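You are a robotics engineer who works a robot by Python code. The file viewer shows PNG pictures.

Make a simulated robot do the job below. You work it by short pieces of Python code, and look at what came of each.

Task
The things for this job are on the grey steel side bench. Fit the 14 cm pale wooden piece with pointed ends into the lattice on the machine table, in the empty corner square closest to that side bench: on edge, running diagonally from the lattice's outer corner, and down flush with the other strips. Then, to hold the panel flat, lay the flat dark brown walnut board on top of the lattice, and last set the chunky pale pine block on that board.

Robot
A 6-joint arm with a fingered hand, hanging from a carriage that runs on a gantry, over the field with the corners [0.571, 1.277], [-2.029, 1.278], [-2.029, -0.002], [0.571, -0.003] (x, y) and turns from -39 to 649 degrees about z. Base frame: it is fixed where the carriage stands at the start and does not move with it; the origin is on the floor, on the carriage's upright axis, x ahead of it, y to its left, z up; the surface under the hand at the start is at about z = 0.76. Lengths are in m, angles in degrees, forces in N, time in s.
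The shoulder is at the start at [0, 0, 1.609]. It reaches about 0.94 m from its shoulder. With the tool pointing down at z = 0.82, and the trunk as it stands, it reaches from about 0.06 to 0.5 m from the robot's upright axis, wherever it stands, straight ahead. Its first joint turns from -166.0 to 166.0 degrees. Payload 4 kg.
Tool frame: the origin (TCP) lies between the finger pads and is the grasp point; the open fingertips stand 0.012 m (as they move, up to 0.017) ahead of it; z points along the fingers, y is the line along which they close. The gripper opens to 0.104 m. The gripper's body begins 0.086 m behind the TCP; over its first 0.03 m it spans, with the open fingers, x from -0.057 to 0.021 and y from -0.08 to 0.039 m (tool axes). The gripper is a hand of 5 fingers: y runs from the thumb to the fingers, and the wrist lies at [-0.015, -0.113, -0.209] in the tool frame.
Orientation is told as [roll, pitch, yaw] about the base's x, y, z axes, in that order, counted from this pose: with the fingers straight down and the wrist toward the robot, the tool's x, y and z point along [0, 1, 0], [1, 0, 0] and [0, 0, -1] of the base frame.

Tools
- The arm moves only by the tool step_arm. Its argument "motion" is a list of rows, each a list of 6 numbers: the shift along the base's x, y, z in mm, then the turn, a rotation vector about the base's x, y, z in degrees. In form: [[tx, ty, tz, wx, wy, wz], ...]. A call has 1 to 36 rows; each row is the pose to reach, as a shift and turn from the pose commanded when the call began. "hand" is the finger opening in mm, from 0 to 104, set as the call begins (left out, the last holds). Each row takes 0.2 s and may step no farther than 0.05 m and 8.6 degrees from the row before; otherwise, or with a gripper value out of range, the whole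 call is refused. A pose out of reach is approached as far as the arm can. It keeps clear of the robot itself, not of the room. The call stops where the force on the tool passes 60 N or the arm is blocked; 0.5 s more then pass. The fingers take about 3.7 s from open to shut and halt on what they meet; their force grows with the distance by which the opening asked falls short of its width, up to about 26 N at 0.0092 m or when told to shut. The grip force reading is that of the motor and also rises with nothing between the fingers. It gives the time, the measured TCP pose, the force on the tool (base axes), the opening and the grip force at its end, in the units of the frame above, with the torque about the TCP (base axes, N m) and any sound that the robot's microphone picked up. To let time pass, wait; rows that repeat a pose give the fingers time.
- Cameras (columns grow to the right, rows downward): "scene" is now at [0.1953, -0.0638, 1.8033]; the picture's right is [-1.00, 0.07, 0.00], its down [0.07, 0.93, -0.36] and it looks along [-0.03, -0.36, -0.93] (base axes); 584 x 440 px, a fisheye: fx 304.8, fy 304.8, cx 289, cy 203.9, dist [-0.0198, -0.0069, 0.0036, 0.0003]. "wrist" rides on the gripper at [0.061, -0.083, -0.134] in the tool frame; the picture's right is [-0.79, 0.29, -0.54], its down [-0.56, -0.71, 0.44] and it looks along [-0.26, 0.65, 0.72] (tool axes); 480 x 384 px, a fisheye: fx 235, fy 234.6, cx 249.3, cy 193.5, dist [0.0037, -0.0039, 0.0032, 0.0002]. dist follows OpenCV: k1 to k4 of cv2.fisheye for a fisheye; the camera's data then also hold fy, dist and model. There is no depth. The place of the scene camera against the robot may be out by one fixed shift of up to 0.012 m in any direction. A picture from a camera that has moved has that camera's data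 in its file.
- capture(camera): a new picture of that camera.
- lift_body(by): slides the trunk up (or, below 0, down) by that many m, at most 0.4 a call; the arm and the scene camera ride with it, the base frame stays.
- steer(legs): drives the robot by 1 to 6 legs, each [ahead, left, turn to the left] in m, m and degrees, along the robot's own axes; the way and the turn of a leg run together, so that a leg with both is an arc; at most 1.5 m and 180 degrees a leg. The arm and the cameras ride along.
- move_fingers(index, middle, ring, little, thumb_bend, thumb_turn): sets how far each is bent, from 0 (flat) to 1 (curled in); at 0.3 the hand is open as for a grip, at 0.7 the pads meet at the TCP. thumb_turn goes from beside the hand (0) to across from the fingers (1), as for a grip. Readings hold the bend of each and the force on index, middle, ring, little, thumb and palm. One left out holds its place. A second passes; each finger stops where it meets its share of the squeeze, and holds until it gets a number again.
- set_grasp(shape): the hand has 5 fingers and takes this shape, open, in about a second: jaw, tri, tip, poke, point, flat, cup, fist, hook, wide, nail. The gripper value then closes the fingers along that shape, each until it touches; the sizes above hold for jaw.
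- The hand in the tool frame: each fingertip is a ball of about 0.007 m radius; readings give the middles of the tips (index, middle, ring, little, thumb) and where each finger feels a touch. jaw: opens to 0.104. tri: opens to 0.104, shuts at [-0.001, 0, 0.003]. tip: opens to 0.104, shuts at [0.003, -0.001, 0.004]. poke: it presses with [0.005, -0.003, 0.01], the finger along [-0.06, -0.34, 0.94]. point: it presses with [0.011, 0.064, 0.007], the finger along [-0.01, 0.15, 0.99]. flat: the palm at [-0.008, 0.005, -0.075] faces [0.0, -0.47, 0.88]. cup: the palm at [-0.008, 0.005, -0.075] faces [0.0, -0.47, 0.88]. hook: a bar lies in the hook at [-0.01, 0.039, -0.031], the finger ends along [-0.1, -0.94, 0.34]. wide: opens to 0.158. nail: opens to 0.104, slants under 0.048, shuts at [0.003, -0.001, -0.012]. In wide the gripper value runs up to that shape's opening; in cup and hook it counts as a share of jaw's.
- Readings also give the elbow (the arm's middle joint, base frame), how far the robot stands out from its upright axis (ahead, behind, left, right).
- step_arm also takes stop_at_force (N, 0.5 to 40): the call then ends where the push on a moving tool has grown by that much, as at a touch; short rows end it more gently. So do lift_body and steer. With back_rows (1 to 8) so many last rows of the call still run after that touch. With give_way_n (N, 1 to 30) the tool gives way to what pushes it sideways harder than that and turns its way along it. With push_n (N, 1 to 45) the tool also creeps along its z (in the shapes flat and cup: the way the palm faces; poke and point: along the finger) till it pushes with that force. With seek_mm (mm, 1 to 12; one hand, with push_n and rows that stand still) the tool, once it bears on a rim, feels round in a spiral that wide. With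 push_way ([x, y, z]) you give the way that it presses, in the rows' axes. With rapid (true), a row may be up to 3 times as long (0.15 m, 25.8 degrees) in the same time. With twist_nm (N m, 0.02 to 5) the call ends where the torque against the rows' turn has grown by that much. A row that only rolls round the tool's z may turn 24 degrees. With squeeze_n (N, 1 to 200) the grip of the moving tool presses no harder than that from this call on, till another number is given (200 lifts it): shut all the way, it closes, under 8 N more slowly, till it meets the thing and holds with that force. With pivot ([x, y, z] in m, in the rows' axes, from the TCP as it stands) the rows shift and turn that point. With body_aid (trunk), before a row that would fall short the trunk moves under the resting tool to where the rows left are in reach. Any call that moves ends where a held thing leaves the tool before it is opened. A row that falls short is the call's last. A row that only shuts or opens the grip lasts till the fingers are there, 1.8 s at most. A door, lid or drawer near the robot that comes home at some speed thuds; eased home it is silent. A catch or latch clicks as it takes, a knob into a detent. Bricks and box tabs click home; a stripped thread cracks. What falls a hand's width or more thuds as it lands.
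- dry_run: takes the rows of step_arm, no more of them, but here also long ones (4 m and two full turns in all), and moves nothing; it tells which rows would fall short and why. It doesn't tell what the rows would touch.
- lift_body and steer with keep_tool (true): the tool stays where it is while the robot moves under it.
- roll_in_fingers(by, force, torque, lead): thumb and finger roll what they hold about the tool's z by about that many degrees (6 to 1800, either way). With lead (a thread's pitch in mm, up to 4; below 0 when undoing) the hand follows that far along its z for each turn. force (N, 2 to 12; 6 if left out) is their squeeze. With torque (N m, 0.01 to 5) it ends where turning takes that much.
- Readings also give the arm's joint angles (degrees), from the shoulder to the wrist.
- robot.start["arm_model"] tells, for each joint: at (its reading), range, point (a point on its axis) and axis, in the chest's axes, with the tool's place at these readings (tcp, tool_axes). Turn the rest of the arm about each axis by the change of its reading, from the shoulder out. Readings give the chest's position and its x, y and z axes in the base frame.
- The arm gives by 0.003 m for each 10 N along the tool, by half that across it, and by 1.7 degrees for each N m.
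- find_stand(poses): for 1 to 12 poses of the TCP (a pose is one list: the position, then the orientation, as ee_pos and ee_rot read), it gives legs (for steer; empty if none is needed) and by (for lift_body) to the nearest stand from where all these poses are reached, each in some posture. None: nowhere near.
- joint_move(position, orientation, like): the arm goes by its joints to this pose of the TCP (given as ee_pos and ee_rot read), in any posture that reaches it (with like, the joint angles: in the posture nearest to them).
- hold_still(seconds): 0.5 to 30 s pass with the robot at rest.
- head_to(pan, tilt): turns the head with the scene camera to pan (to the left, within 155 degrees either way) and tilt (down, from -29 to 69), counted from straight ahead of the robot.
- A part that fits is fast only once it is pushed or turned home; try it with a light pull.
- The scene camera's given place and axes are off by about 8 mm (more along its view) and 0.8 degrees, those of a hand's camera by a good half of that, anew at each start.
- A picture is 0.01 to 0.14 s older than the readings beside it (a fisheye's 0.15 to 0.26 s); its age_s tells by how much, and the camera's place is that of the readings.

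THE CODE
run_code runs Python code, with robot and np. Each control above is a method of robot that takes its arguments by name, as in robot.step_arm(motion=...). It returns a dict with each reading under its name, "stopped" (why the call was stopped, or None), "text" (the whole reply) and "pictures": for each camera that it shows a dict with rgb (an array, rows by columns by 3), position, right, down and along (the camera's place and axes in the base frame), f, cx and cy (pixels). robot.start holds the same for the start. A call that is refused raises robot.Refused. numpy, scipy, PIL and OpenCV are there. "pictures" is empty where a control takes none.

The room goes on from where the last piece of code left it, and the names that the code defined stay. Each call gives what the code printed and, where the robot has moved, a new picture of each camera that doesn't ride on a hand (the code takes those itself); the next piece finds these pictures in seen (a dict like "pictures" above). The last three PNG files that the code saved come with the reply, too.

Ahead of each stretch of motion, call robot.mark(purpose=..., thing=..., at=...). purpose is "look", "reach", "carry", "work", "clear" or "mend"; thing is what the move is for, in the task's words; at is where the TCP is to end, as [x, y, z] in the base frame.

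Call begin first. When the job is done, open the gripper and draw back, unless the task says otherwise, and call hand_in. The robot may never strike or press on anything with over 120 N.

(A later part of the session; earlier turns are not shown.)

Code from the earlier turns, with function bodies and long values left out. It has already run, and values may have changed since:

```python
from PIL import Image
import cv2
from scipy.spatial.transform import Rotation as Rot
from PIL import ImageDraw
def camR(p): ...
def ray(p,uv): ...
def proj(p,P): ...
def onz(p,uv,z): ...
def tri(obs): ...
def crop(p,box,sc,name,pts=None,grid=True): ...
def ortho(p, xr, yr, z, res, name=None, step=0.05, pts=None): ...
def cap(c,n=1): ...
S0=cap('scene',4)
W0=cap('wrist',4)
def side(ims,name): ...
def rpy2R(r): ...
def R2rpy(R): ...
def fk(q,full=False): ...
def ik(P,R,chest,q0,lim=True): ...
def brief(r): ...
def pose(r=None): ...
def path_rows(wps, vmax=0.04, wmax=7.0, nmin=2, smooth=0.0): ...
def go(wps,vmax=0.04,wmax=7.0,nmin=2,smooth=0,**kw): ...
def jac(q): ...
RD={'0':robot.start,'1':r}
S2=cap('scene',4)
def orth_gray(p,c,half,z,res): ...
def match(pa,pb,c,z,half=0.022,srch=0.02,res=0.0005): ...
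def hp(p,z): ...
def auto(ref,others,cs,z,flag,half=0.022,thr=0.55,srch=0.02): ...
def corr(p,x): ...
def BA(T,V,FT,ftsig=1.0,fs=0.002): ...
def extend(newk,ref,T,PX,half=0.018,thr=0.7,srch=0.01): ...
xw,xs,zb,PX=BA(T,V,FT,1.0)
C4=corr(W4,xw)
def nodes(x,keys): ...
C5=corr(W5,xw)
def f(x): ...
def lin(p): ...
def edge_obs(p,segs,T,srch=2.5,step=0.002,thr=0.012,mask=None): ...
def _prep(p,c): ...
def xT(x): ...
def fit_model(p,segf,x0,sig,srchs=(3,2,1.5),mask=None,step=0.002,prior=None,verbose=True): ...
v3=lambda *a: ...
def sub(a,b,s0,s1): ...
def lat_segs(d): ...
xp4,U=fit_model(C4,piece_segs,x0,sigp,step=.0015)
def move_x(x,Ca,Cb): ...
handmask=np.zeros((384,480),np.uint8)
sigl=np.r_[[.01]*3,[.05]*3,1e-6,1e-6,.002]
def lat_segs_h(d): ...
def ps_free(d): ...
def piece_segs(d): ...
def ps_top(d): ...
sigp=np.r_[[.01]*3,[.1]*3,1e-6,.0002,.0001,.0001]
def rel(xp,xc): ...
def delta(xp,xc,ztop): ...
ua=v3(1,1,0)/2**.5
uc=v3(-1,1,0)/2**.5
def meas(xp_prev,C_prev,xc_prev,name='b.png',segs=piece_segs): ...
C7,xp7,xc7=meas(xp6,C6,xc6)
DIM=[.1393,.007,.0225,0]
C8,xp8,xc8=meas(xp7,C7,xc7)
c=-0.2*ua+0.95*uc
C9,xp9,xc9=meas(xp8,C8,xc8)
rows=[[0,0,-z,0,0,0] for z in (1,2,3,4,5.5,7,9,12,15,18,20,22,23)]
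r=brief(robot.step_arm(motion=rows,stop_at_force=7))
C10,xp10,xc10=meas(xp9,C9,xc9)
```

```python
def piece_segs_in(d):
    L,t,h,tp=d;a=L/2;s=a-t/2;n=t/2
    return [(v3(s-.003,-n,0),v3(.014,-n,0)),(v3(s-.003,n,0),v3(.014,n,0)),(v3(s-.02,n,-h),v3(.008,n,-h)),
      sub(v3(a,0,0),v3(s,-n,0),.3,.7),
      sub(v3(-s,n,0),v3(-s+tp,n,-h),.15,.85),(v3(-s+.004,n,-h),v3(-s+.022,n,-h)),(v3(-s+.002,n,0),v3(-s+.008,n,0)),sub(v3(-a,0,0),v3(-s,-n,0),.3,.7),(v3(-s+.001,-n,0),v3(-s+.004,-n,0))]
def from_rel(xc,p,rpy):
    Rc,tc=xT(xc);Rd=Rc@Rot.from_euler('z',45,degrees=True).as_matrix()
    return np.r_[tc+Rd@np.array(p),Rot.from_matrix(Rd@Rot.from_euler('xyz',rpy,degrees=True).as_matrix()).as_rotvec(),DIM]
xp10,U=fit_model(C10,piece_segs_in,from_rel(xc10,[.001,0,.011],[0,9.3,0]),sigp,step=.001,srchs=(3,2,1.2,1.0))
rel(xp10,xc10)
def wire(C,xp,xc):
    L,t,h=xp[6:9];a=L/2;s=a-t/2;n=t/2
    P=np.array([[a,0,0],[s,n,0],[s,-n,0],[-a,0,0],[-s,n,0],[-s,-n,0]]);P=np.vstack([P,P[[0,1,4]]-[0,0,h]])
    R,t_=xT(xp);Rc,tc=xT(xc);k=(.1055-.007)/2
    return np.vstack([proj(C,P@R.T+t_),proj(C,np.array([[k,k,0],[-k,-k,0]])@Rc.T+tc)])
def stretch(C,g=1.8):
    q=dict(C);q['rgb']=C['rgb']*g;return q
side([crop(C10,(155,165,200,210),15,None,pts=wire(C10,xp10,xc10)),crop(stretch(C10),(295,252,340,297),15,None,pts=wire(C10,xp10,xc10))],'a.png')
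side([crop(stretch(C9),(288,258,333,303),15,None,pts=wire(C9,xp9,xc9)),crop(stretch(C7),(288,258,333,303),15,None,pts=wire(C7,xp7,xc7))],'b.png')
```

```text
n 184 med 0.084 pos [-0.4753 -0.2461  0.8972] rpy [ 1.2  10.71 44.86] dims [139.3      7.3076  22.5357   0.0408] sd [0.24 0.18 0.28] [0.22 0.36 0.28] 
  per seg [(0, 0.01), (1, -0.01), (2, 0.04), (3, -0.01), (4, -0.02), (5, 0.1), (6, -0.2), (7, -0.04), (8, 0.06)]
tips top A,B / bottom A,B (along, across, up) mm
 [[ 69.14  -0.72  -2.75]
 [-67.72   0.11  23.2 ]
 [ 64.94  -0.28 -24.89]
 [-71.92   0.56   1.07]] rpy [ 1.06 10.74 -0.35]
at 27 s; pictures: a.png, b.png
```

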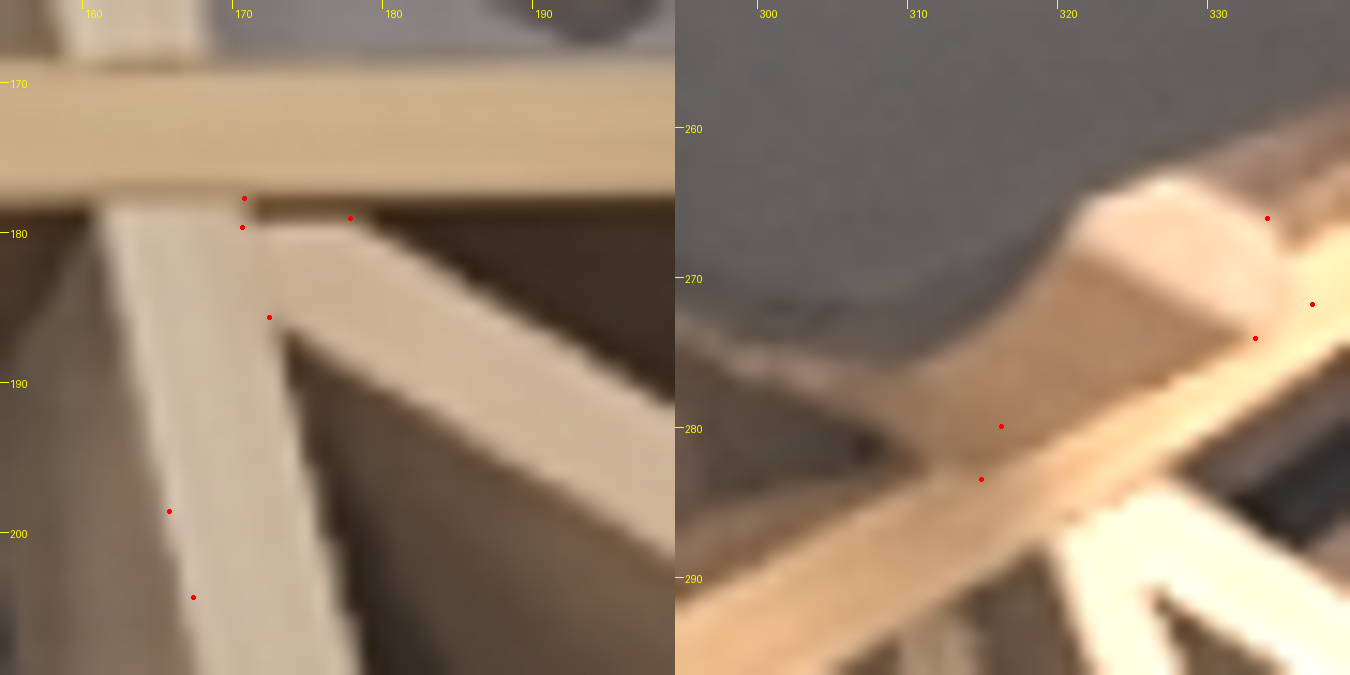

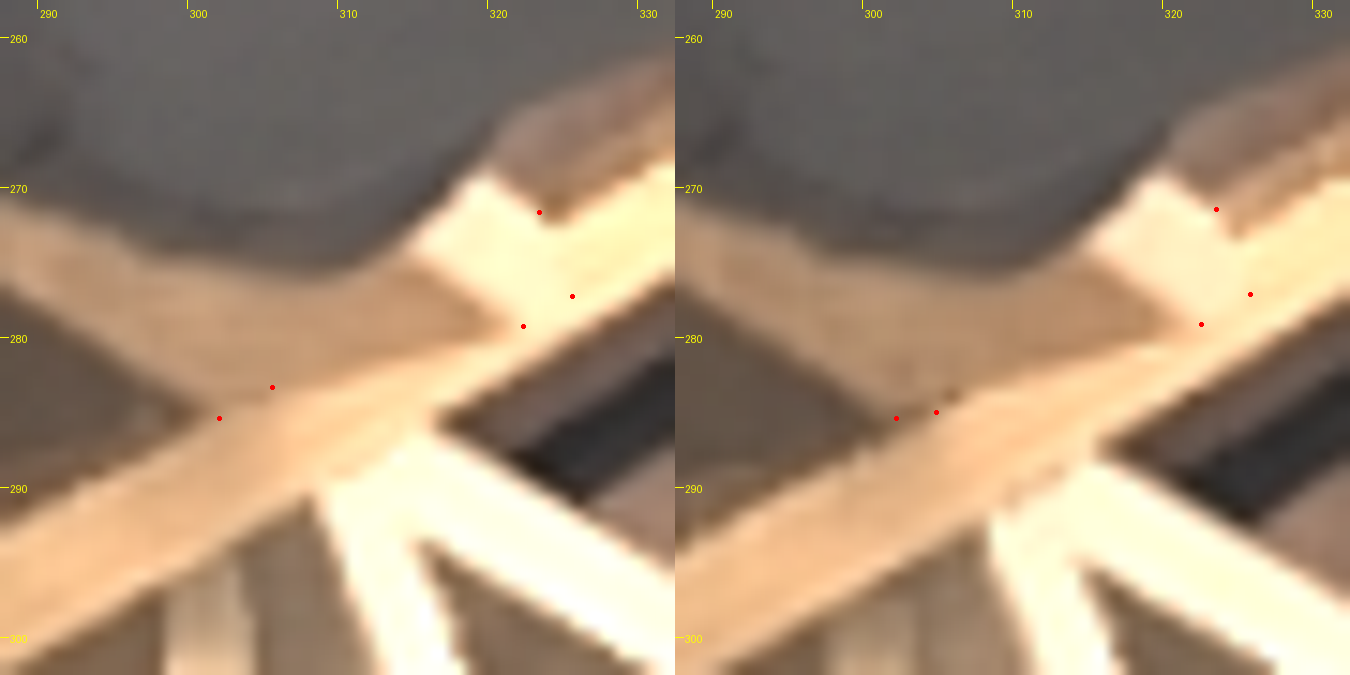

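```python
def row_to(xp,xt):
    Rp,tp=xT(xp);Rn,tn=xT(xt);dR=Rn@Rp.T;Pt,Rt=pose()
    return np.r_[(dR@(Pt-tp)+tn-Pt)*1000,np.degrees(Rot.from_matrix(dR).as_rotvec())]
def tilted(th,zB,pre,ac=0,roll=0,yaw=0):
    L,h=.1393,.0225;t=np.radians(th);c,s=np.cos(t),np.sin(t)
    zc=zB-(L/2-.005)*s+h*c          # top centre height, inner end's bottom edge at zB
    zA=zc-L/2*s                      # outer top tip height
    al=.06965+pre-L/2*c+max(zA,0)*np.tan(t)
    return [al,ac,zc],[roll,th,yaw]
rows=[]
for u in (.1,.25,.42,.58,.72,.84,.93,1):
    p_,e_=tilted(10.74+(1.2-10.74)*u,0.0001-.0011*u,-.0005+.0008*min(1,u*1.5),ac=-.0003*(1-u),roll=1.06*(1-u)+.3*u,yaw=-.35*(1-u)-.1*u)
    rows.append(row_to(xp10,from_rel(xc10,p_,e_)).round(2).tolist())
print(np.array(rows));dr=robot.dry_run(motion=rows);print(dr['text'])
if dr['text'].startswith('every'):
    robot.mark(purpose='mend',thing='14 cm pale wooden piece with pointed ends',at=(pose()[0]+np.array(rows[-1][:3])/1000).round(4).tolist())
    r=brief(robot.step_arm(motion=rows,stop_at_force=8));RD['11']=r
    def meas2(xp0,xc_prev,segs=piece_segs_in):
        W=cap('wrist',6);C=corr(W,xw)
        xc,U2=fit_model(C,lat_segs,xc_prev,sigl,srchs=(3,2,1.5,1.2),mask=handmask,verbose=False);print('cell',xc[:3],np.degrees(xc[3:6]))
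        xp,U=fit_model(C,segs,np.r_[xp0(C)[:6],DIM],sigp,step=.001,srchs=(3,2,1.2,1.0))
        rel(xp,xc)
        crop(W,(130,140,350,320),6,'b.png')
        w=wire(C,xp,xc);a=w[0].astype(int);b=w[3].astype(int)
        side([crop(C,(a[0]-25,a[1]-10,a[0]+20,a[1]+35),15,None,pts=w),crop(stretch(C,1.4),(b[0]-35,b[1]-20,b[0]+10,b[1]+25),15,None,pts=w)],'a.png')
        return C,xp,xc
    C11,xp11,xc11=meas2(lambda C:move_x(xp10,C10,C),xc10)
```

```text
[[ 0.01  0.04  0.94  0.62 -0.73  0.04]
 [ 0.3   0.37  2.46  1.55 -1.82  0.09]
 [ 0.62  0.74  4.17  2.6  -3.06  0.14]
 [ 0.82  0.99  5.77  3.6  -4.23  0.19]
 [ 0.88  1.08  7.16  4.47 -5.25  0.23]
 [ 0.8   1.04  8.36  5.21 -6.12  0.27]
 [ 0.71  0.97  9.25  5.77 -6.78  0.29]
 [ 0.62  0.9   9.94  6.2  -7.29  0.31]]
every row is in reach
fingertips at the last pose, as now bent (base frame): [[-0.466, -0.247, 0.898], [-0.477, -0.258, 0.896], [-0.509, -0.266, 0.96], [-0.522, -0.277, 0.961], [-0.482, -0.24, 0.896]]
stopped None | t 29.4 | ee_pos [-0.4769, -0.2435, 0.9002] | ee_rot [9.1, -5.0, -42.7] | force [-0.7, -0.4, 1.8] | wrist_torque [-0.06, 0.06, 0.02] | width 0.0023 | grip_force 16.2 | finger forces [8.3, 6.4, 0.0, 0.1, 14.8, 0.0] | joint angles [42.5, -8.3, 0.0, 108.8, -13.0, -57.4, 17.0] | robot x, y, heading [-0.8449, -0.0052, 0.5] | chest position [-0.8458, 0.0011, 1.4481] | touch [[0.0059, 0.0044, 0.0037], [-0.0102, 0.0022, 0.0032], None, None, [0.0002, -0.0032, 0.0027]] | joints allow a turn about the tool's z of [0.0, -50.0] | 
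cell [-0.4764 -0.2463  0.8874] [0.3995 0.0952 0.2745]
n 178 med 0.085 pos [-0.4774 -0.2448  0.9084] rpy [-0.54  0.74 44.93] dims [139.3      7.1315  22.4776  -0.0323] sd [0.27 0.16 0.25] [0.21 0.38 0.27] 
  per seg [(0, 0.02), (1, -0.02), (2, -0.01), (3, 0.04), (4, 0.04), (5, -0.01), (6, -0.29), (7, 0.19), (8, 0.12)]
tips top A,B / bottom A,B (along, across, up) mm
 [[ 70.07   1.52  19.87]
 [-69.21   2.38  22.19]
 [ 69.7    1.18  -2.6 ]
 [-69.58   2.04  -0.29]] rpy [-0.89  0.95 -0.35]
at 29 s; pictures: scene, b.png, a.png
```

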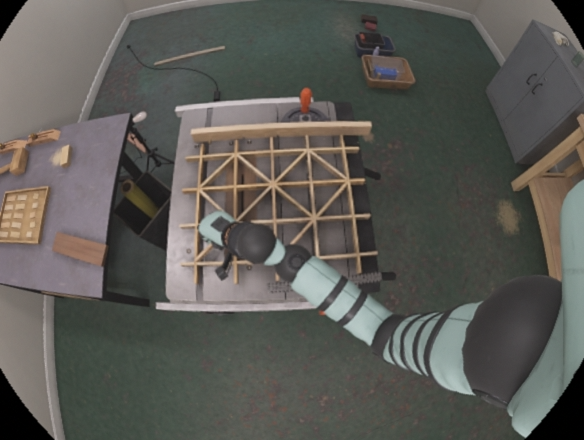

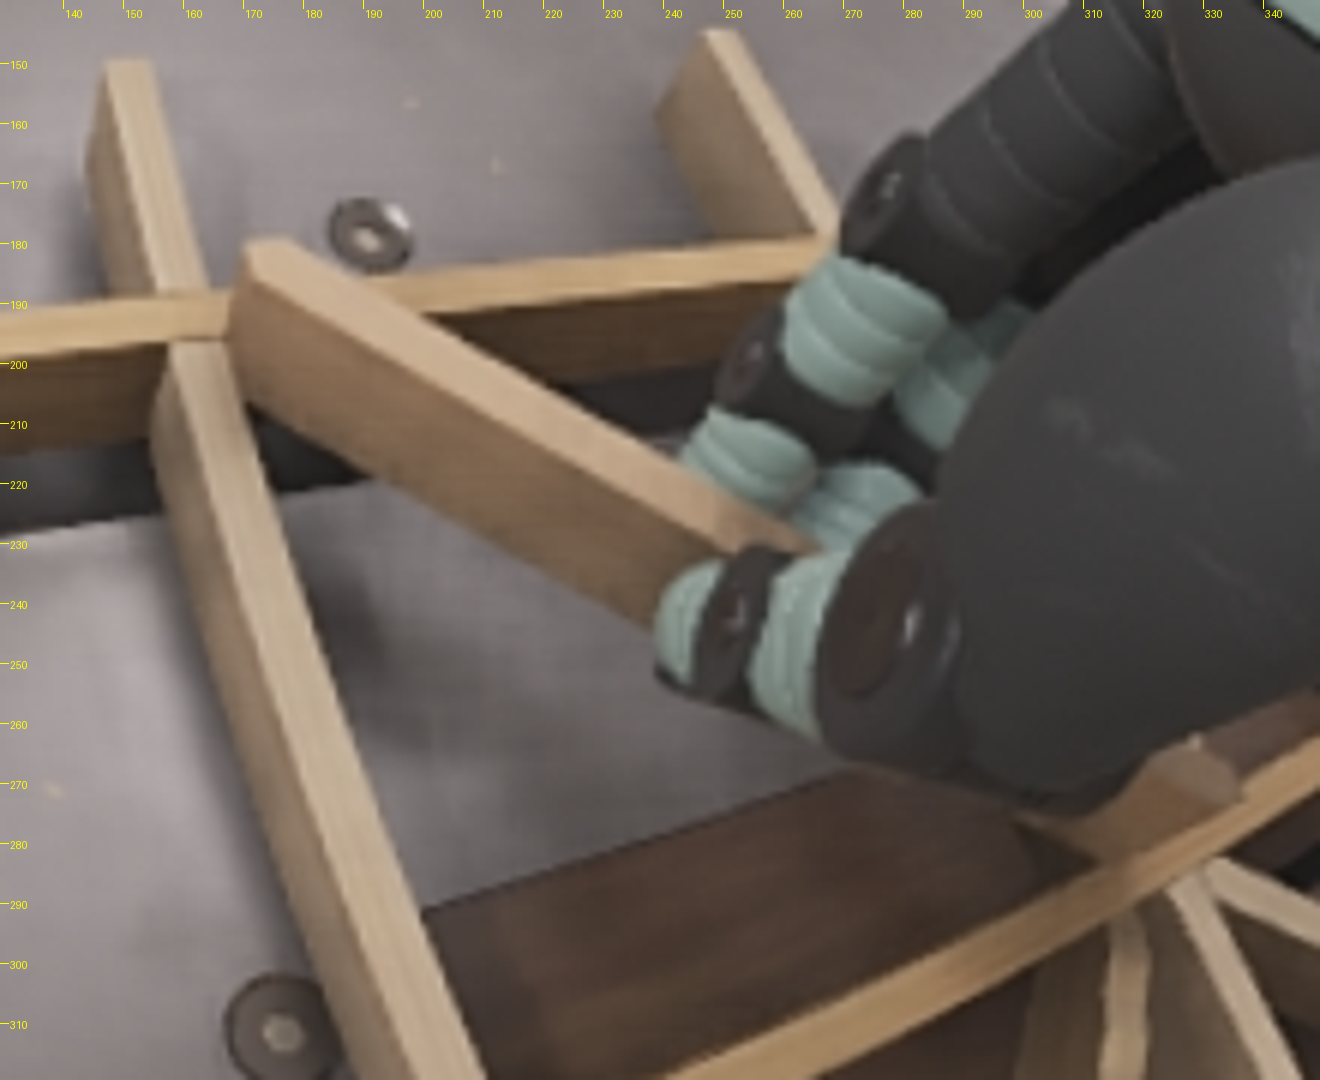

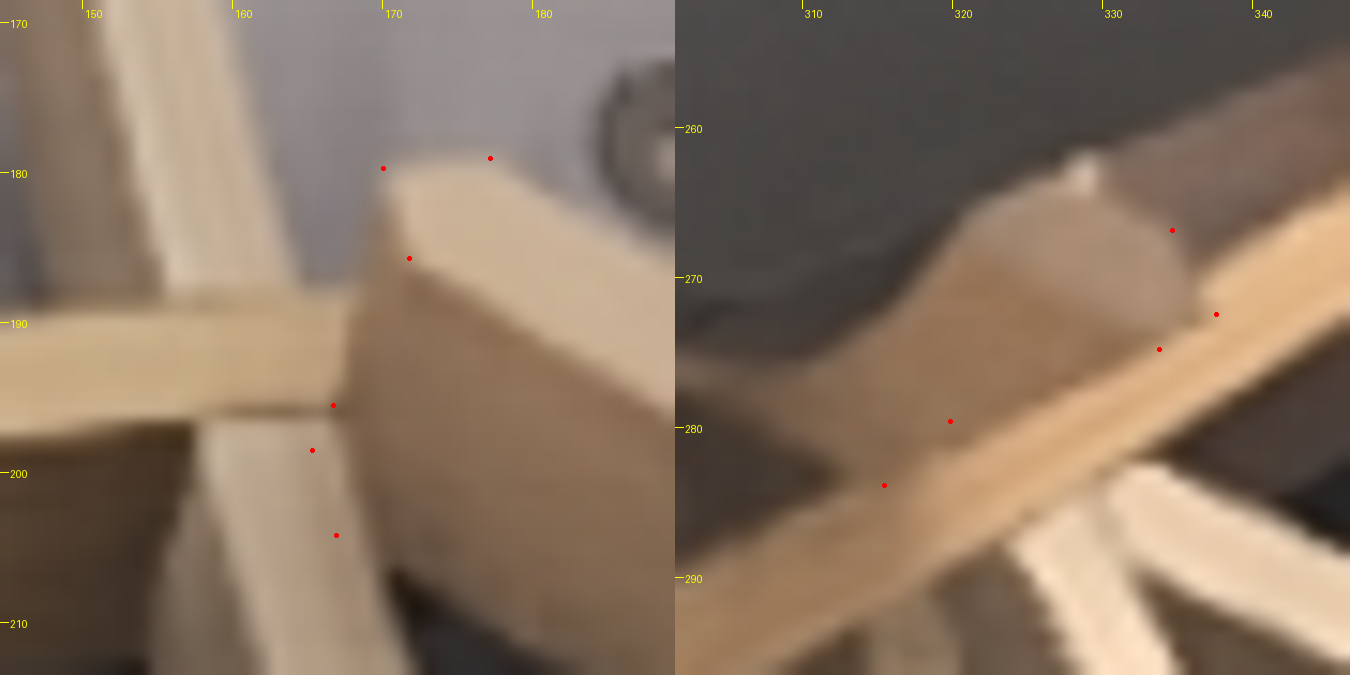

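```python
def piece_segs_b(d):
    L,t,h,tp=d;a=L/2;s=a-t/2;n=t/2
    return piece_segs_in(d)+[(v3(a,0,-.003),v3(a,0,-.016))]
xp11,U=fit_model(C11,piece_segs_b,np.r_[xp11[:6],DIM],sigp,step=.001,srchs=(2,1.2,1.0));rel(xp11,xc11)
xc11,U2=fit_model(C11,lat_segs,xc11,sigl,srchs=(1.5,1.2),mask=handmask)
def rect_top(C,xp,name=None):
    R,t=xT(xp);ims=[]
    for e in (1,-1):
        us=np.arange(.05,.078,.00005)*e;vs=np.arange(.012,-.012,-.00005)
        Uu,Vv=np.meshgrid(us,vs);uv=proj(C,np.stack([Uu.ravel(),Vv.ravel(),0*Uu.ravel()],1)@R.T+t).astype(np.float32)
        I=Image.fromarray(cv2.remap(np.clip(C['rgb'],0,255).astype(np.uint8),uv[:,0].reshape(Uu.shape),uv[:,1].reshape(Uu.shape),cv2.INTER_CUBIC));d=ImageDraw.Draw(I)
        a=xp[6]/2;n=.0035;P=[(.05,n),(a-n,n),(a,0),(a-n,-n),(.05,-n)]
        d.line([((u-.05)/.00005,(.012-v)/.00005) for u,v in P],fill='red');ims.append(I)
    side(ims,name)
x4,U=fit_model(C4,piece_segs,np.r_[xp4[:6],DIM],sigp,step=.001,srchs=(2,1.2,1.0))
rect_top(C4,x4,'a.png');rect_top(C11,xp11,'b.png')
```

```text
n 187 med 0.094 pos [-0.4772 -0.2451  0.908 ] rpy [-0.47  1.06 44.69] dims [139.3      7.1738  22.5116  -0.0161] sd [0.27 0.1  0.2 ] [0.21 0.38 0.27] 
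  per seg [(0, 0.01), (1, -0.02), (2, -0.02), (3, 0.25), (4, 0.03), (5, -0.05), (6, -0.27), (7, 0.19), (8, 0.15), (9, 0.04)]
tips top A,B / bottom A,B (along, across, up) mm
 [[ 70.02   0.88  19.06]
 [-69.24   2.32  22.14]
 [ 69.52   0.56  -3.45]
 [-69.74   2.01  -0.36]] rpy [-0.82  1.27 -0.59]
n 571 med 0.115 pos [-0.4764 -0.2463  0.8874] rpy [0.4  0.09 0.27] dims [105.5001 105.4999   7.002 ] sd [0.02 0.02 0.03] [0.02 0.02 0.01] 
  per seg [(0, 0.13), (1, -0.0), (2, -0.01), (3, 0.03), (4, 0.27), (5, -0.17), (6, 0.11), (7, -0.12), (8, -0.3), (9, -0.01), (10, 0.32), (11, -0.02), (12, -0.03), (13, 0.41), (14, 0.15), (16, 0.02), (17, 0.0), (19, -0.08), (20, 0.06), (21, 0.03), (22, -0.05), (23, 0.01)]
n 226 med 0.076 pos [ 0.5465 -0.1746  0.7873] rpy [ 3.34  0.11 67.66] dims [139.3      7.1648  22.5581   0.3436] sd [0.23 0.09 0.29] [0.21 0.32 0.19] 
  per seg [(0, -0.0), (1, -0.01), (2, -0.06), (3, 0.02), (4, 0.31), (5, 0.08), (6, -0.05), (7, -0.06), (8, 0.04), (9, -0.11), (10, 0.04)]
at 29 s; pictures: a.png, b.png
```

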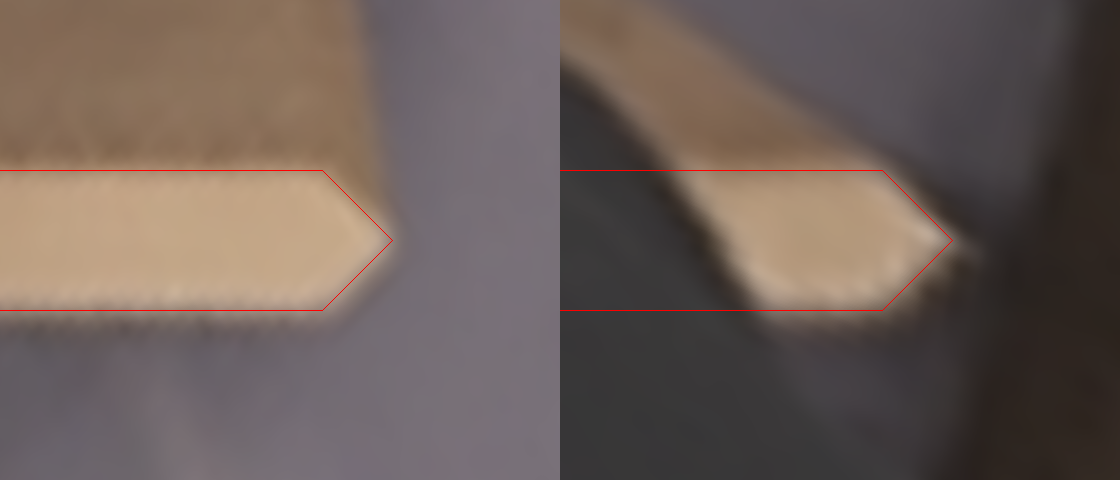

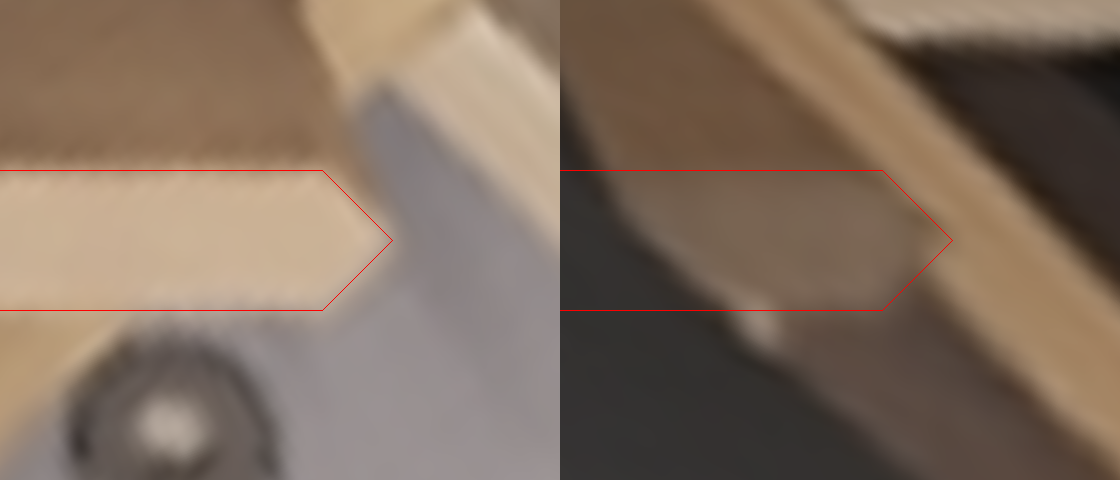

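```python
c=-1.8*uc+0.1*ua
rows=[[c[0]*u,c[1]*u,-0.7*u,0.3*u,0.3*u,0.6*u] for u in (.25,.5,.75,1)]
r=brief(robot.step_arm(motion=rows,stop_at_force=8));RD['12']=r
C12,xp12,xc12=meas2(lambda C:move_x(xp11,C11,C),xc11,piece_segs_b)
```

```text
stopped None | t 30.5 | ee_pos [-0.4766, -0.2463, 0.8995] | ee_rot [9.3, -4.3, -42.2] | force [-1.4, -1.7, -0.1] | wrist_torque [-0.02, 0.02, 0.01] | width 0.0026 | grip_force 16.1 | finger forces [8.5, 6.3, 0.1, 0.1, 14.9, 0.0] | joint angles [43.3, -7.5, 0.0, 108.2, -15.0, -58.2, 17.9] | robot x, y, heading [-0.845, -0.0052, 0.5] | chest position [-0.8459, 0.0011, 1.4481] | touch [[0.0053, 0.0042, 0.0037], [-0.01, 0.0037, 0.003], None, None, [0.0003, -0.0032, 0.003]] | joints allow a turn about the tool's z of [0.0, -50.0] | 
cell [-0.4767 -0.2464  0.8876] [0.3042 0.3561 0.1277]
n 190 med 0.078 pos [-0.4766 -0.2466  0.9064] rpy [ 0.69 -1.04 44.48] dims [139.3      7.306   22.5065  -0.0149] sd [0.29 0.08 0.21] [0.2  0.4  0.28] 
  per seg [(0, -0.01), (1, -0.01), (2, -0.0), (3, 0.1), (4, -0.05), (5, 0.01), (6, 0.01), (7, -0.17), (8, 0.22), (9, 0.05)]
tips top A,B / bottom A,B (along, across, up) mm
 [[ 69.59  -0.87  20.15]
 [-69.68   0.68  17.54]
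 [ 70.01  -0.79  -2.35]
 [-69.26   0.76  -4.97]] rpy [ 0.23 -1.08 -0.64]
at 30 s; pictures: scene, b.png, a.png
```

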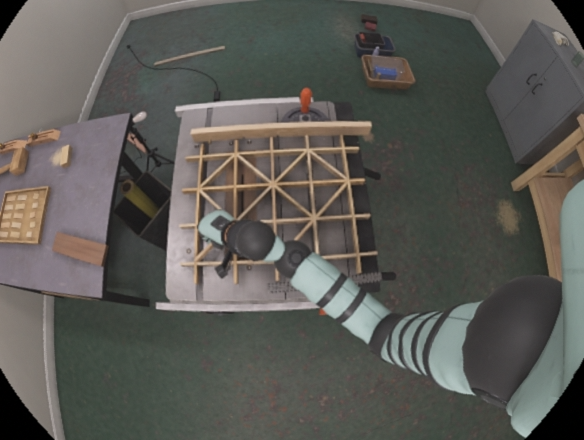

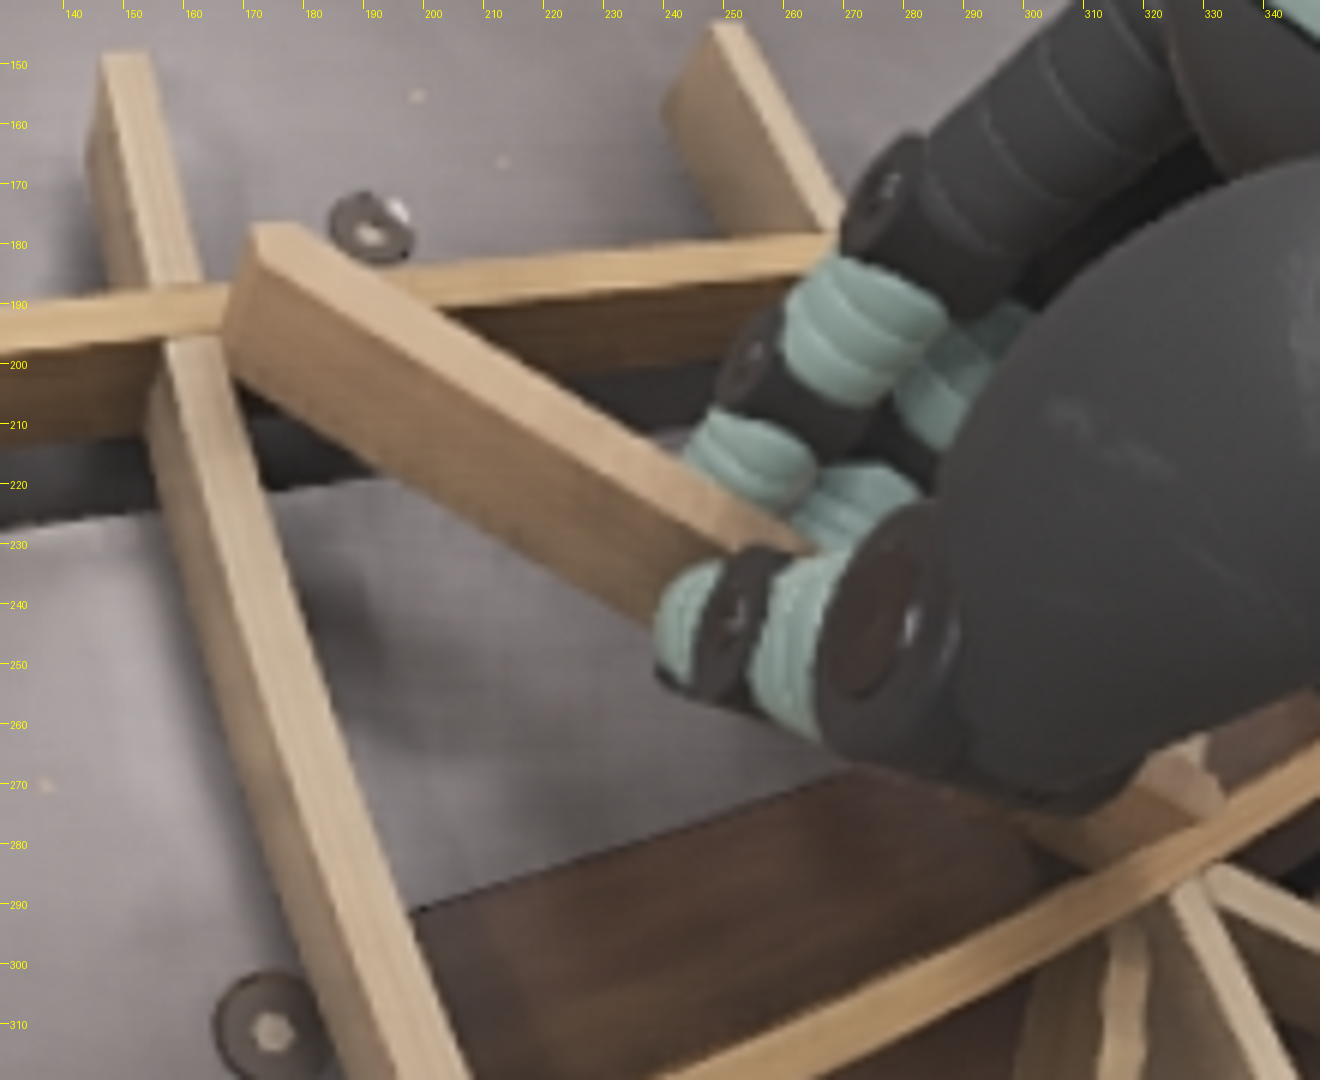

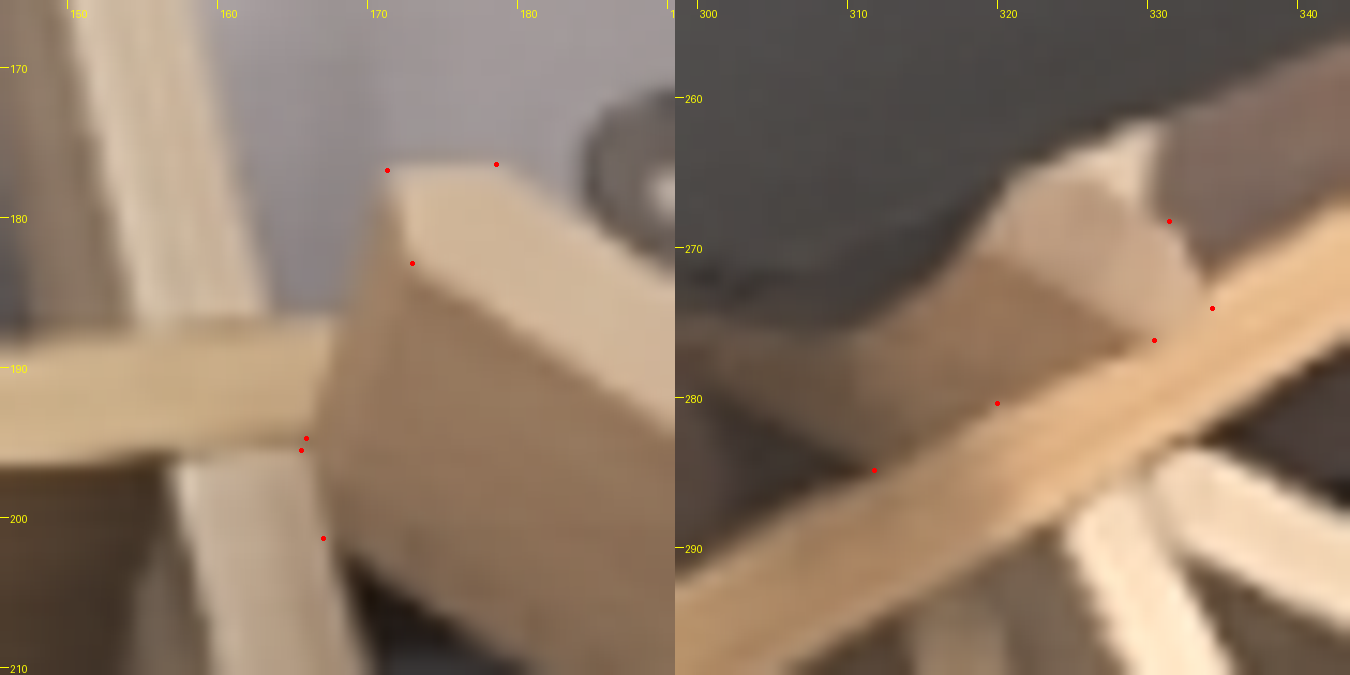

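```python
c=-0.6*ua
robot.mark(purpose='work',thing='14 cm pale wooden piece with pointed ends',at=[-.477,-.2467,.8805])
rows=[[c[0]*min(1,z/3),c[1]*min(1,z/3),-z,-0.4*min(1,z/8),0.4*min(1,z/8),0] for z in (1.5,3.5,6,9,12,15,17,18.5,19.5,20.5,21.5,22.5)]
r=brief(robot.step_arm(motion=rows,stop_at_force=9));RD['13']=r
def piece_segs_top(d):
    L,t,h,tp=d;a=L/2;s=a-t/2;n=t/2
    return [(v3(s-.003,-n,0),v3(.016,-n,0)),(v3(s-.003,n,0),v3(.016,n,0)),(v3(s-.02,n,-h),v3(.008,n,-h)),(v3(-s+.002,n,0),v3(-s+.008,n,0)),(v3(-s+.001,-n,0),v3(-s+.004,-n,0))]
C13,xp13,xc13=meas2(lambda C:move_x(xp12,C12,C),xc12,piece_segs_top)
```

```text
stopped None | t 33.1 | ee_pos [-0.4757, -0.2479, 0.8784] | ee_rot [8.7, -4.3, -42.2] | force [-1.3, 1.0, 5.3] | wrist_torque [0.0, 0.08, 0.01] | width 0.0026 | grip_force 16.1 | finger forces [8.9, 6.2, 0.0, 0.0, 17.0, 0.1] | joint angles [42.1, -7.6, 0.0, 104.6, -11.5, -54.9, 15.1] | robot x, y, heading [-0.845, -0.0052, 0.5] | chest position [-0.8457, 0.0012, 1.4482] | touch [[0.0061, 0.0044, 0.0028], [-0.0096, 0.0035, 0.0032], None, None, [-0.0005, -0.0038, 0.0025]] | joints allow a turn about the tool's z of [50.0, -50.0] | 
cell [-0.4747 -0.2448  0.8874] [0.2658 0.1584 0.1054]
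n 144 med 0.068 pos [-0.4758 -0.2449  0.8885] rpy [-0.23 -1.6  45.98] dims [139.3      7.0208  22.5004   0.    ] sd [7.19 7.34 2.33] [0.75 0.92 0.7 ] 
  per seg [(0, -0.01), (1, -0.0), (2, 0.02), (3, 0.05), (4, -0.03)]
tips top A,B / bottom A,B (along, across, up) mm
 [[ 68.84   1.77   2.96]
 [-70.4   -0.37  -0.73]
 [ 69.44   1.58 -19.53]
 [-69.8   -0.57 -23.22]] rpy [-0.53 -1.52  0.88]
at 33 s; pictures: scene, b.png, a.png
```

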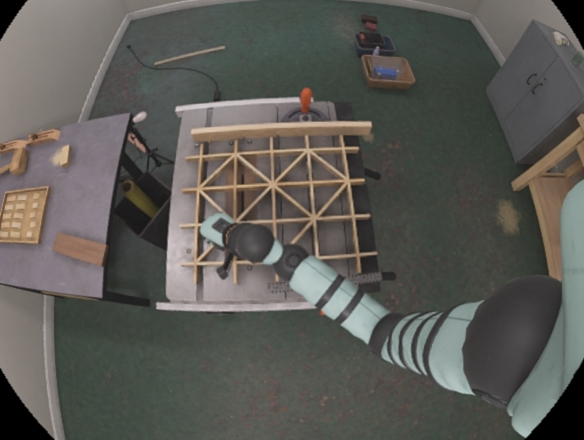

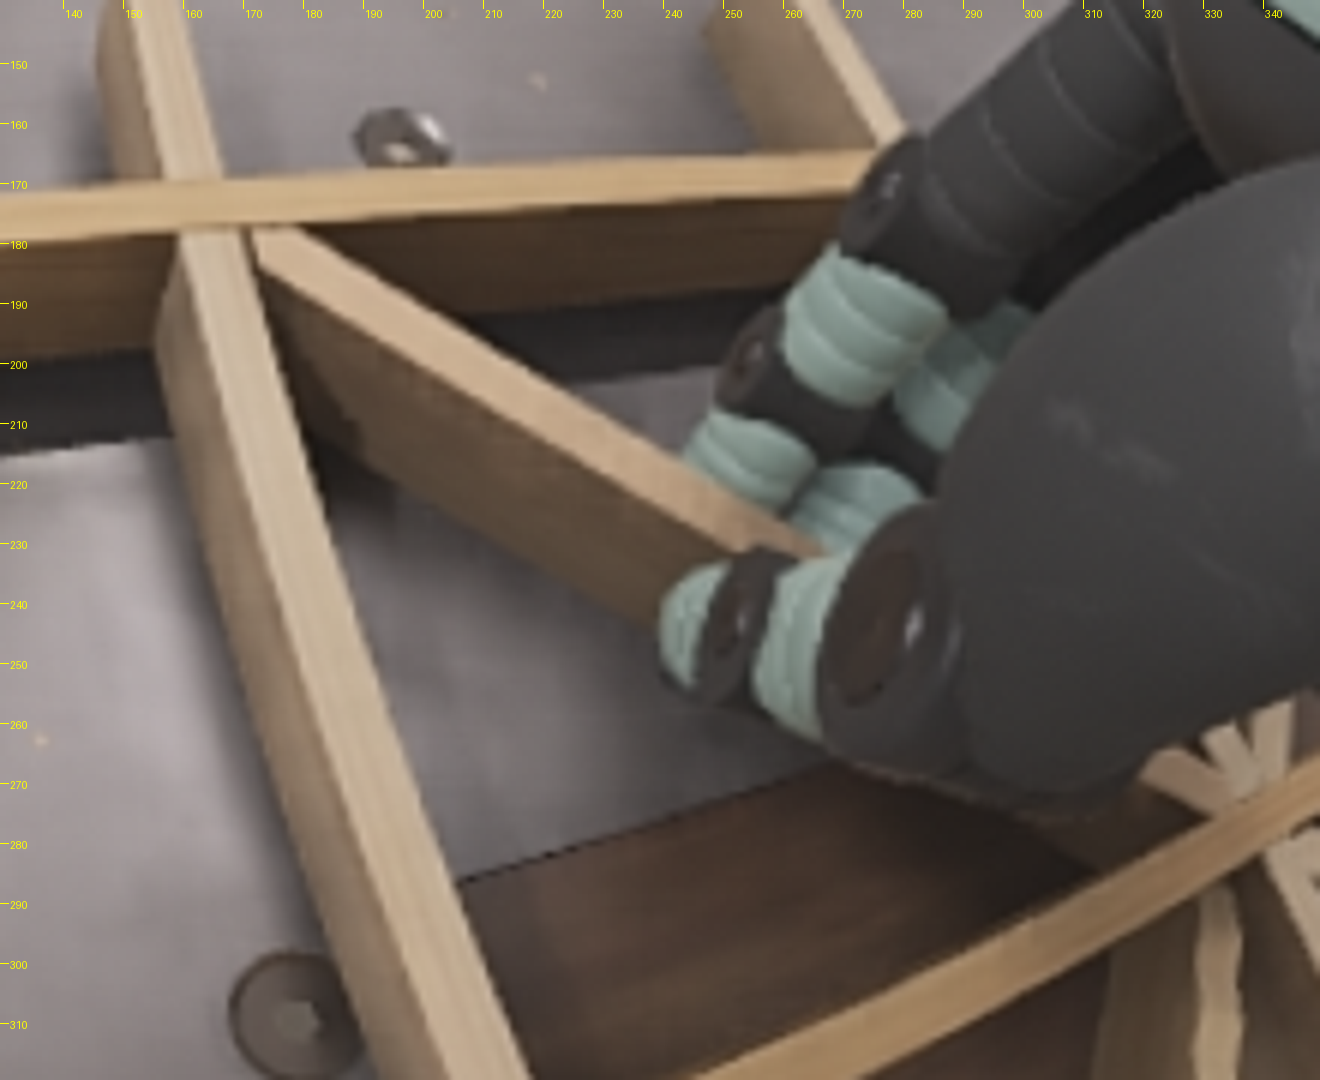

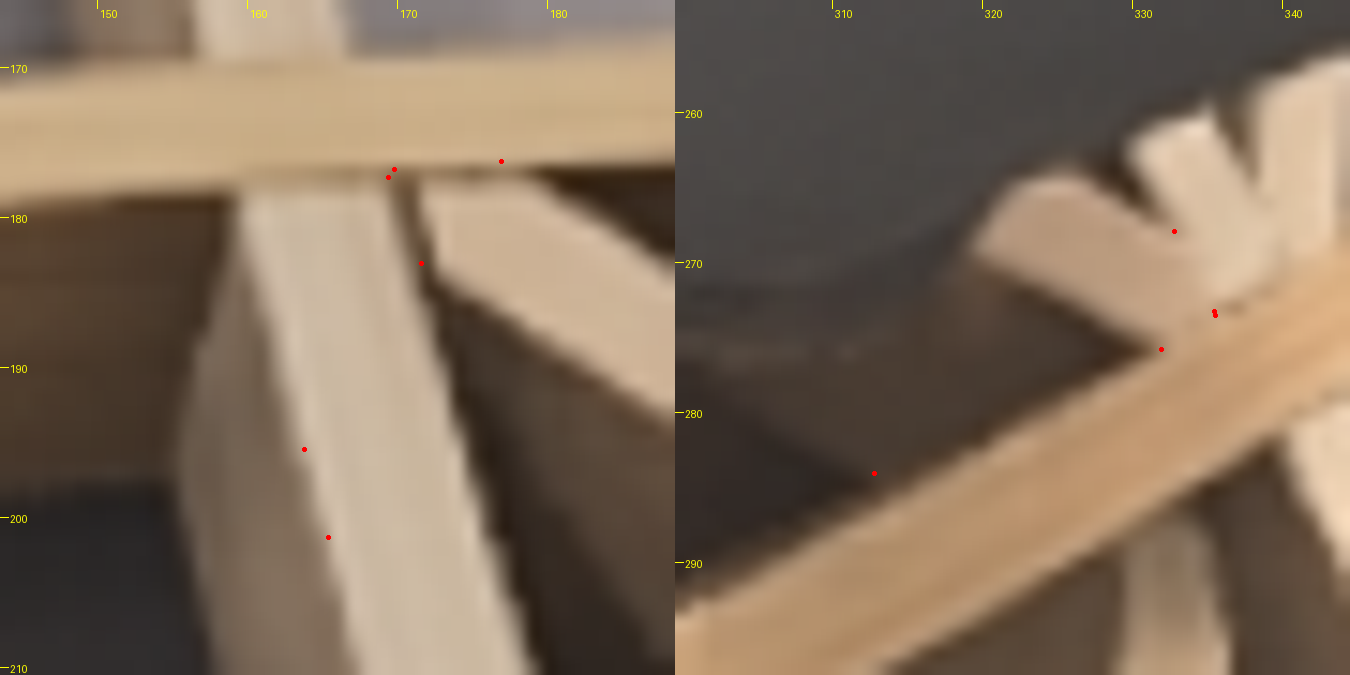

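```python
def box_segs_for(p,x):
    # visible edges of a box with top centre at the origin
    R,t=xT(x);cam=R.T@(p['position']-t);L,W_,H=x[6:9]
    vis={('x',1):cam[0]>L/2,('x',-1):cam[0]<-L/2,('y',1):cam[1]>W_/2,('y',-1):cam[1]<-W_/2}
    def f(d):
        L,W_,H=d;S=[]
        for e in (1,-1):
            S.append(sub(v3(e*L/2,-W_/2,0),v3(e*L/2,W_/2,0),.12,.88));S.append(sub(v3(-L/2,e*W_/2,0),v3(L/2,e*W_/2,0),.08,.92))
            if vis[('x',e)] and p['f']<250: S.append(sub(v3(e*L/2,-W_/2,-H),v3(e*L/2,W_/2,-H),.12,.88))
            if vis[('y',e)] and p['f']<250: S.append(sub(v3(-L/2,e*W_/2,-H),v3(L/2,e*W_/2,-H),.08,.92))
        return S
    return f
CW0=corr(W0,xw);CS2=corr(S2,xs);CS0=corr(S0,xs)
side([crop(C5,(115,10,180,85),9,None),crop(C5,(228,25,273,65),14,None)],'a.png')
print('board corner W0 top/bottom',[onz(CW0,(88.6,184),z)[0] for z in (.772,.776,.78)],onz(CW0,(88.6,187.6),.763))
xb0=np.r_[.074,-.26,.777,0,0,np.radians(-11),.26,.074,.014]
xk0=np.r_[.237,-.645,.793,0,0,np.radians(-79.5),.088,.041,.03]
sg=np.r_[.02,.02,1e-5,1e-4,1e-4,.1,.01,.01,.01]
for p in (CS0,CS2):
    xb,U=fit_model(p,box_segs_for(p,xb0),xb0,sg,srchs=(2.5,1.5,1.2),step=.004)
for p in (CW0,CS0,CS2):
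    xk,U=fit_model(p,box_segs_for(p,xk0),xk0,sg,srchs=(2,1.5,1.2),step=.004)
def bestik(P,rpy,chest,head=0.5):
    Rh=Rot.from_euler('z',-head,degrees=True).as_matrix();best=None
    az=-np.degrees(np.arctan2(P[1]-chest[1],P[0]-chest[0]))
    for g in ([az,10,0,80,0,-40,0],[az,40,0,40,-50,-40,-30],[az,40,0,40,50,-40,30]):
        q,e=ik(Rh@(np.array(P)-chest),Rh@rpy2R(rpy),np.zeros(3),g)
        if best is None or e<best[1]-1e-4: best=(q,e)
    return best[0].round(0),round(best[1],3),round(np.linalg.det(jac(best[0])),4)
for cx in (-.05,.03,.1,.15):
    print('board',cx,[bestik([.074,-.26,z],[0,0,-101],v3(cx,0,1.448)) for z in (.775,.95)])
for cx in (-.7,-.635,-.57):
    print('board place',cx,[bestik([-.635,-.352,z],[0,0,-90],v3(cx,0,1.448)) for z in (.9,.96)])
for cz in (1.448,1.35):
  for cx in (0,.1,.2,.3,.4):
    print('block',cz,cx,[bestik([.237,-.645,.78],[0,0,yw],v3(cx,0,cz)) for yw in (10.5,-79.5,-169.5)])
```

```text
board corner W0 top/bottom [array([ 0.1956, -0.3156,  0.772 ]), array([ 0.194 , -0.3171,  0.776 ]), array([ 0.1925, -0.3185,  0.78  ])] [[ 0.1926 -0.3177  0.763 ]]
n 123 med 0.17 pos [ 0.0724 -0.2589  0.777 ] rpy [  0.    -0.   -11.41] dims [260.9944  73.2421  14.    ] sd [0.17 0.12 0.01] [0.01 0.01 0.1 ] 
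  per seg [(0, 0.02), (1, 0.01), (2, 0.03), (3, -0.02)]
n 125 med 0.139 pos [ 0.0719 -0.2591  0.777 ] rpy [  0.   -0.  -11.1] dims [262.0528  73.9374  14.    ] sd [0.13 0.1  0.01] [0.01 0.01 0.08] 
  per seg [(0, 0.02), (1, 0.0), (2, -0.0), (3, 0.01)]
n 77 med 0.105 pos [ 0.2357 -0.6447  0.793 ] rpy [ -0.    -0.   -78.57] dims [90.2119 40.0542 28.7141] sd [0.1  0.15 0.01] [0.01 0.01 0.2 ] 
  per seg [(0, 0.03), (1, -0.04), (2, -0.01), (3, 0.0), (4, -0.07), (5, -0.04)]
n 56 med 0.1 pos [ 0.2363 -0.6436  0.793 ] rpy [  0.     0.   -78.83] dims [90.8075 40.3387 30.    ] sd [0.15 0.26 0.01] [0.01 0.01 0.35] 
  per seg [(0, 0.01), (1, 0.01), (2, 0.01), (3, -0.02)]
n 56 med 0.084 pos [ 0.2362 -0.644   0.793 ] rpy [  0.     0.   -78.68] dims [90.7435 40.3514 30.    ] sd [0.13 0.23 0.01] [0.01 0.01 0.32] 
  per seg [(0, 0.04), (1, -0.02), (2, 0.01), (3, 0.01)]
board -0.05 [(array([ 28., -19.,   0.,  97.,  60., -48.,  17.]), np.float64(0.0), np.float64(-0.0109)), (array([ 30., -22.,   0., 134.,  84., -58., -22.]), np.float64(0.196), np.float64(-0.0039))]
board 0.03 [(array([ 53., -28.,   0., 103.,  37., -42.,  15.]), np.float64(0.0), np.float64(-0.0085)), (array([ 43., -25.,   0., 138.,  84., -60., -33.]), np.float64(0.067), np.float64(-0.0026))]
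board 0.1 [(array([ 96., -30.,   0., 105.,   5., -38.,   2.]), np.float64(0.0), np.float64(-0.0085)), (array([ 82., -32.,   0., 138.,  32., -67., -14.]), np.float64(0.0), np.float64(-0.001))]
board 0.15 [(array([124., -28.,   0., 104., -18., -40.,  -7.]), np.float64(0.0), np.float64(-0.0095)), (array([144., -23.,   0., 137., -80., -65.,  42.]), np.float64(0.0), np.float64(-0.0021))]
board place -0.7 [(array([ 69., -17.,   0., 120.,  30., -64., -10.]), np.float64(0.0), np.float64(-0.0067)), (array([ 60.,  -7.,   0., 128.,  84., -72., -58.]), np.float64(0.0), np.float64(-0.0027))]
board place -0.635 [(array([ 97., -19.,   0., 121.,  -9., -65.,   3.]), np.float64(0.0), np.float64(-0.0064)), (array([107., -15.,   0., 130., -42., -75.,  28.]), np.float64(0.0), np.float64(-0.0013))]
board place -0.57 [(array([122., -14.,   0., 118., -45., -64.,  16.]), np.float64(0.0), np.float64(-0.0073)), (array([127.,  -6.,   0., 127., -84., -69.,  54.]), np.float64(0.025), np.float64(-0.0039))]
block 1.448 0 [(array([ 77.,  46.,   0.,  12., -22., -24., -67.]), np.float64(0.682), np.float64(0.0)), (array([ 70.,  43.,   0.,  12.,   5., -12.,   7.]), np.float64(0.244), np.float64(-0.0)), (array([ 63.,  47.,   0.,  11.,  24., -34.,  83.]), np.float64(0.715), np.float64(-0.0))]
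block 1.448 0.1 [(array([ 87.,  47.,   0.,  11., -26., -30., -73.]), np.float64(0.609), np.float64(0.0)), (array([ 80.,  43.,   0.,  12.,   1., -16.,   0.]), np.float64(0.069), np.float64(-0.0)), (array([ 70.,  46.,   0.,  10.,  29., -34.,  75.]), np.float64(0.545), np.float64(-0.0))]
block 1.448 0.2 [(array([ 96.,  47.,   0.,  10., -28., -34., -81.]), np.float64(0.605), np.float64(0.0)), (array([ 91.,  44.,   0.,  12.,  -7., -19.,  -7.]), np.float64(0.015), np.float64(-0.0)), (array([ 77.,  46.,   0.,  10.,  31., -33.,  66.]), np.float64(0.435), np.float64(-0.0))]
block 1.448 0.3 [(array([104.,  48.,   0.,  10., -27., -37., -90.]), np.float64(0.659), np.float64(-0.0)), (array([102.,  44.,   0.,  12., -12., -18., -14.]), np.float64(0.07), np.float64(-0.0)), (array([ 86.,  45.,   0.,  11.,  30., -30.,  59.]), np.float64(0.384), np.float64(-0.0))]
block 1.448 0.4 [(array([111.,  48.,   0.,  11., -24., -38., -99.]), np.float64(0.768), np.float64(-0.0)), (array([110.,  44.,   0.,  12., -13., -16., -21.]), np.float64(0.209), np.float64(0.0)), (array([ 97.,  45.,   0.,  11.,  26., -25.,  52.]), np.float64(0.401), np.float64(-0.0))]
block 1.35 0 [(array([ 81.,  56.,   0.,   9., -36., -37., -58.]), np.float64(0.41), np.float64(0.0)), (array([ 69.,  38.,   0.,  44.,  10., -44.,   2.]), np.float64(0.0), np.float64(-0.0234)), (array([ 60.,  57.,   0.,   7.,  39., -45.,  74.]), np.float64(0.455), np.float64(-0.0))]
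block 1.35 0.1 [(array([ 90.,  57.,   0.,   7., -41., -42., -63.]), np.float64(0.371), np.float64(0.0)), (array([ 80.,  31.,   0.,  56.,   0., -50.,   0.]), np.float64(0.0), np.float64(-0.026)), (array([ 66.,  57.,   0.,   6.,  45., -45.,  64.]), np.float64(0.307), np.float64(-0.0))]
block 1.35 0.2 [(array([ 99.,  57.,   0.,   6., -43., -46., -70.]), np.float64(0.383), np.float64(0.0)), (array([ 92.,  29.,   0.,  59., -11., -51.,  -1.]), np.float64(0.0), np.float64(-0.0262)), (array([ 73.,  56.,   0.,   5.,  48., -43.,  55.]), np.float64(0.202), np.float64(-0.0))]
block 1.35 0.3 [(array([107.,  58.,   0.,   6., -41., -49., -79.]), np.float64(0.441), np.float64(0.0)), (array([104.,  32.,   0.,  54., -22., -49.,  -3.]), np.float64(0.0), np.float64(-0.0262)), (array([ 82.,  56.,   0.,   6.,  47., -41.,  48.]), np.float64(0.141), np.float64(-0.0))]
block 1.35 0.4 [(array([114.,  58.,   0.,   7., -37., -51., -89.]), np.float64(0.541), np.float64(0.0)), (array([115.,  39.,   0.,  40., -28., -44.,  -8.]), np.float64(0.0), np.float64(-0.0224)), (array([ 92.,  55.,   0.,   8.,  43., -38.,  42.]), np.float64(0.13), np.float64(-0.0))]
at 33 s; pictures: a.png
```

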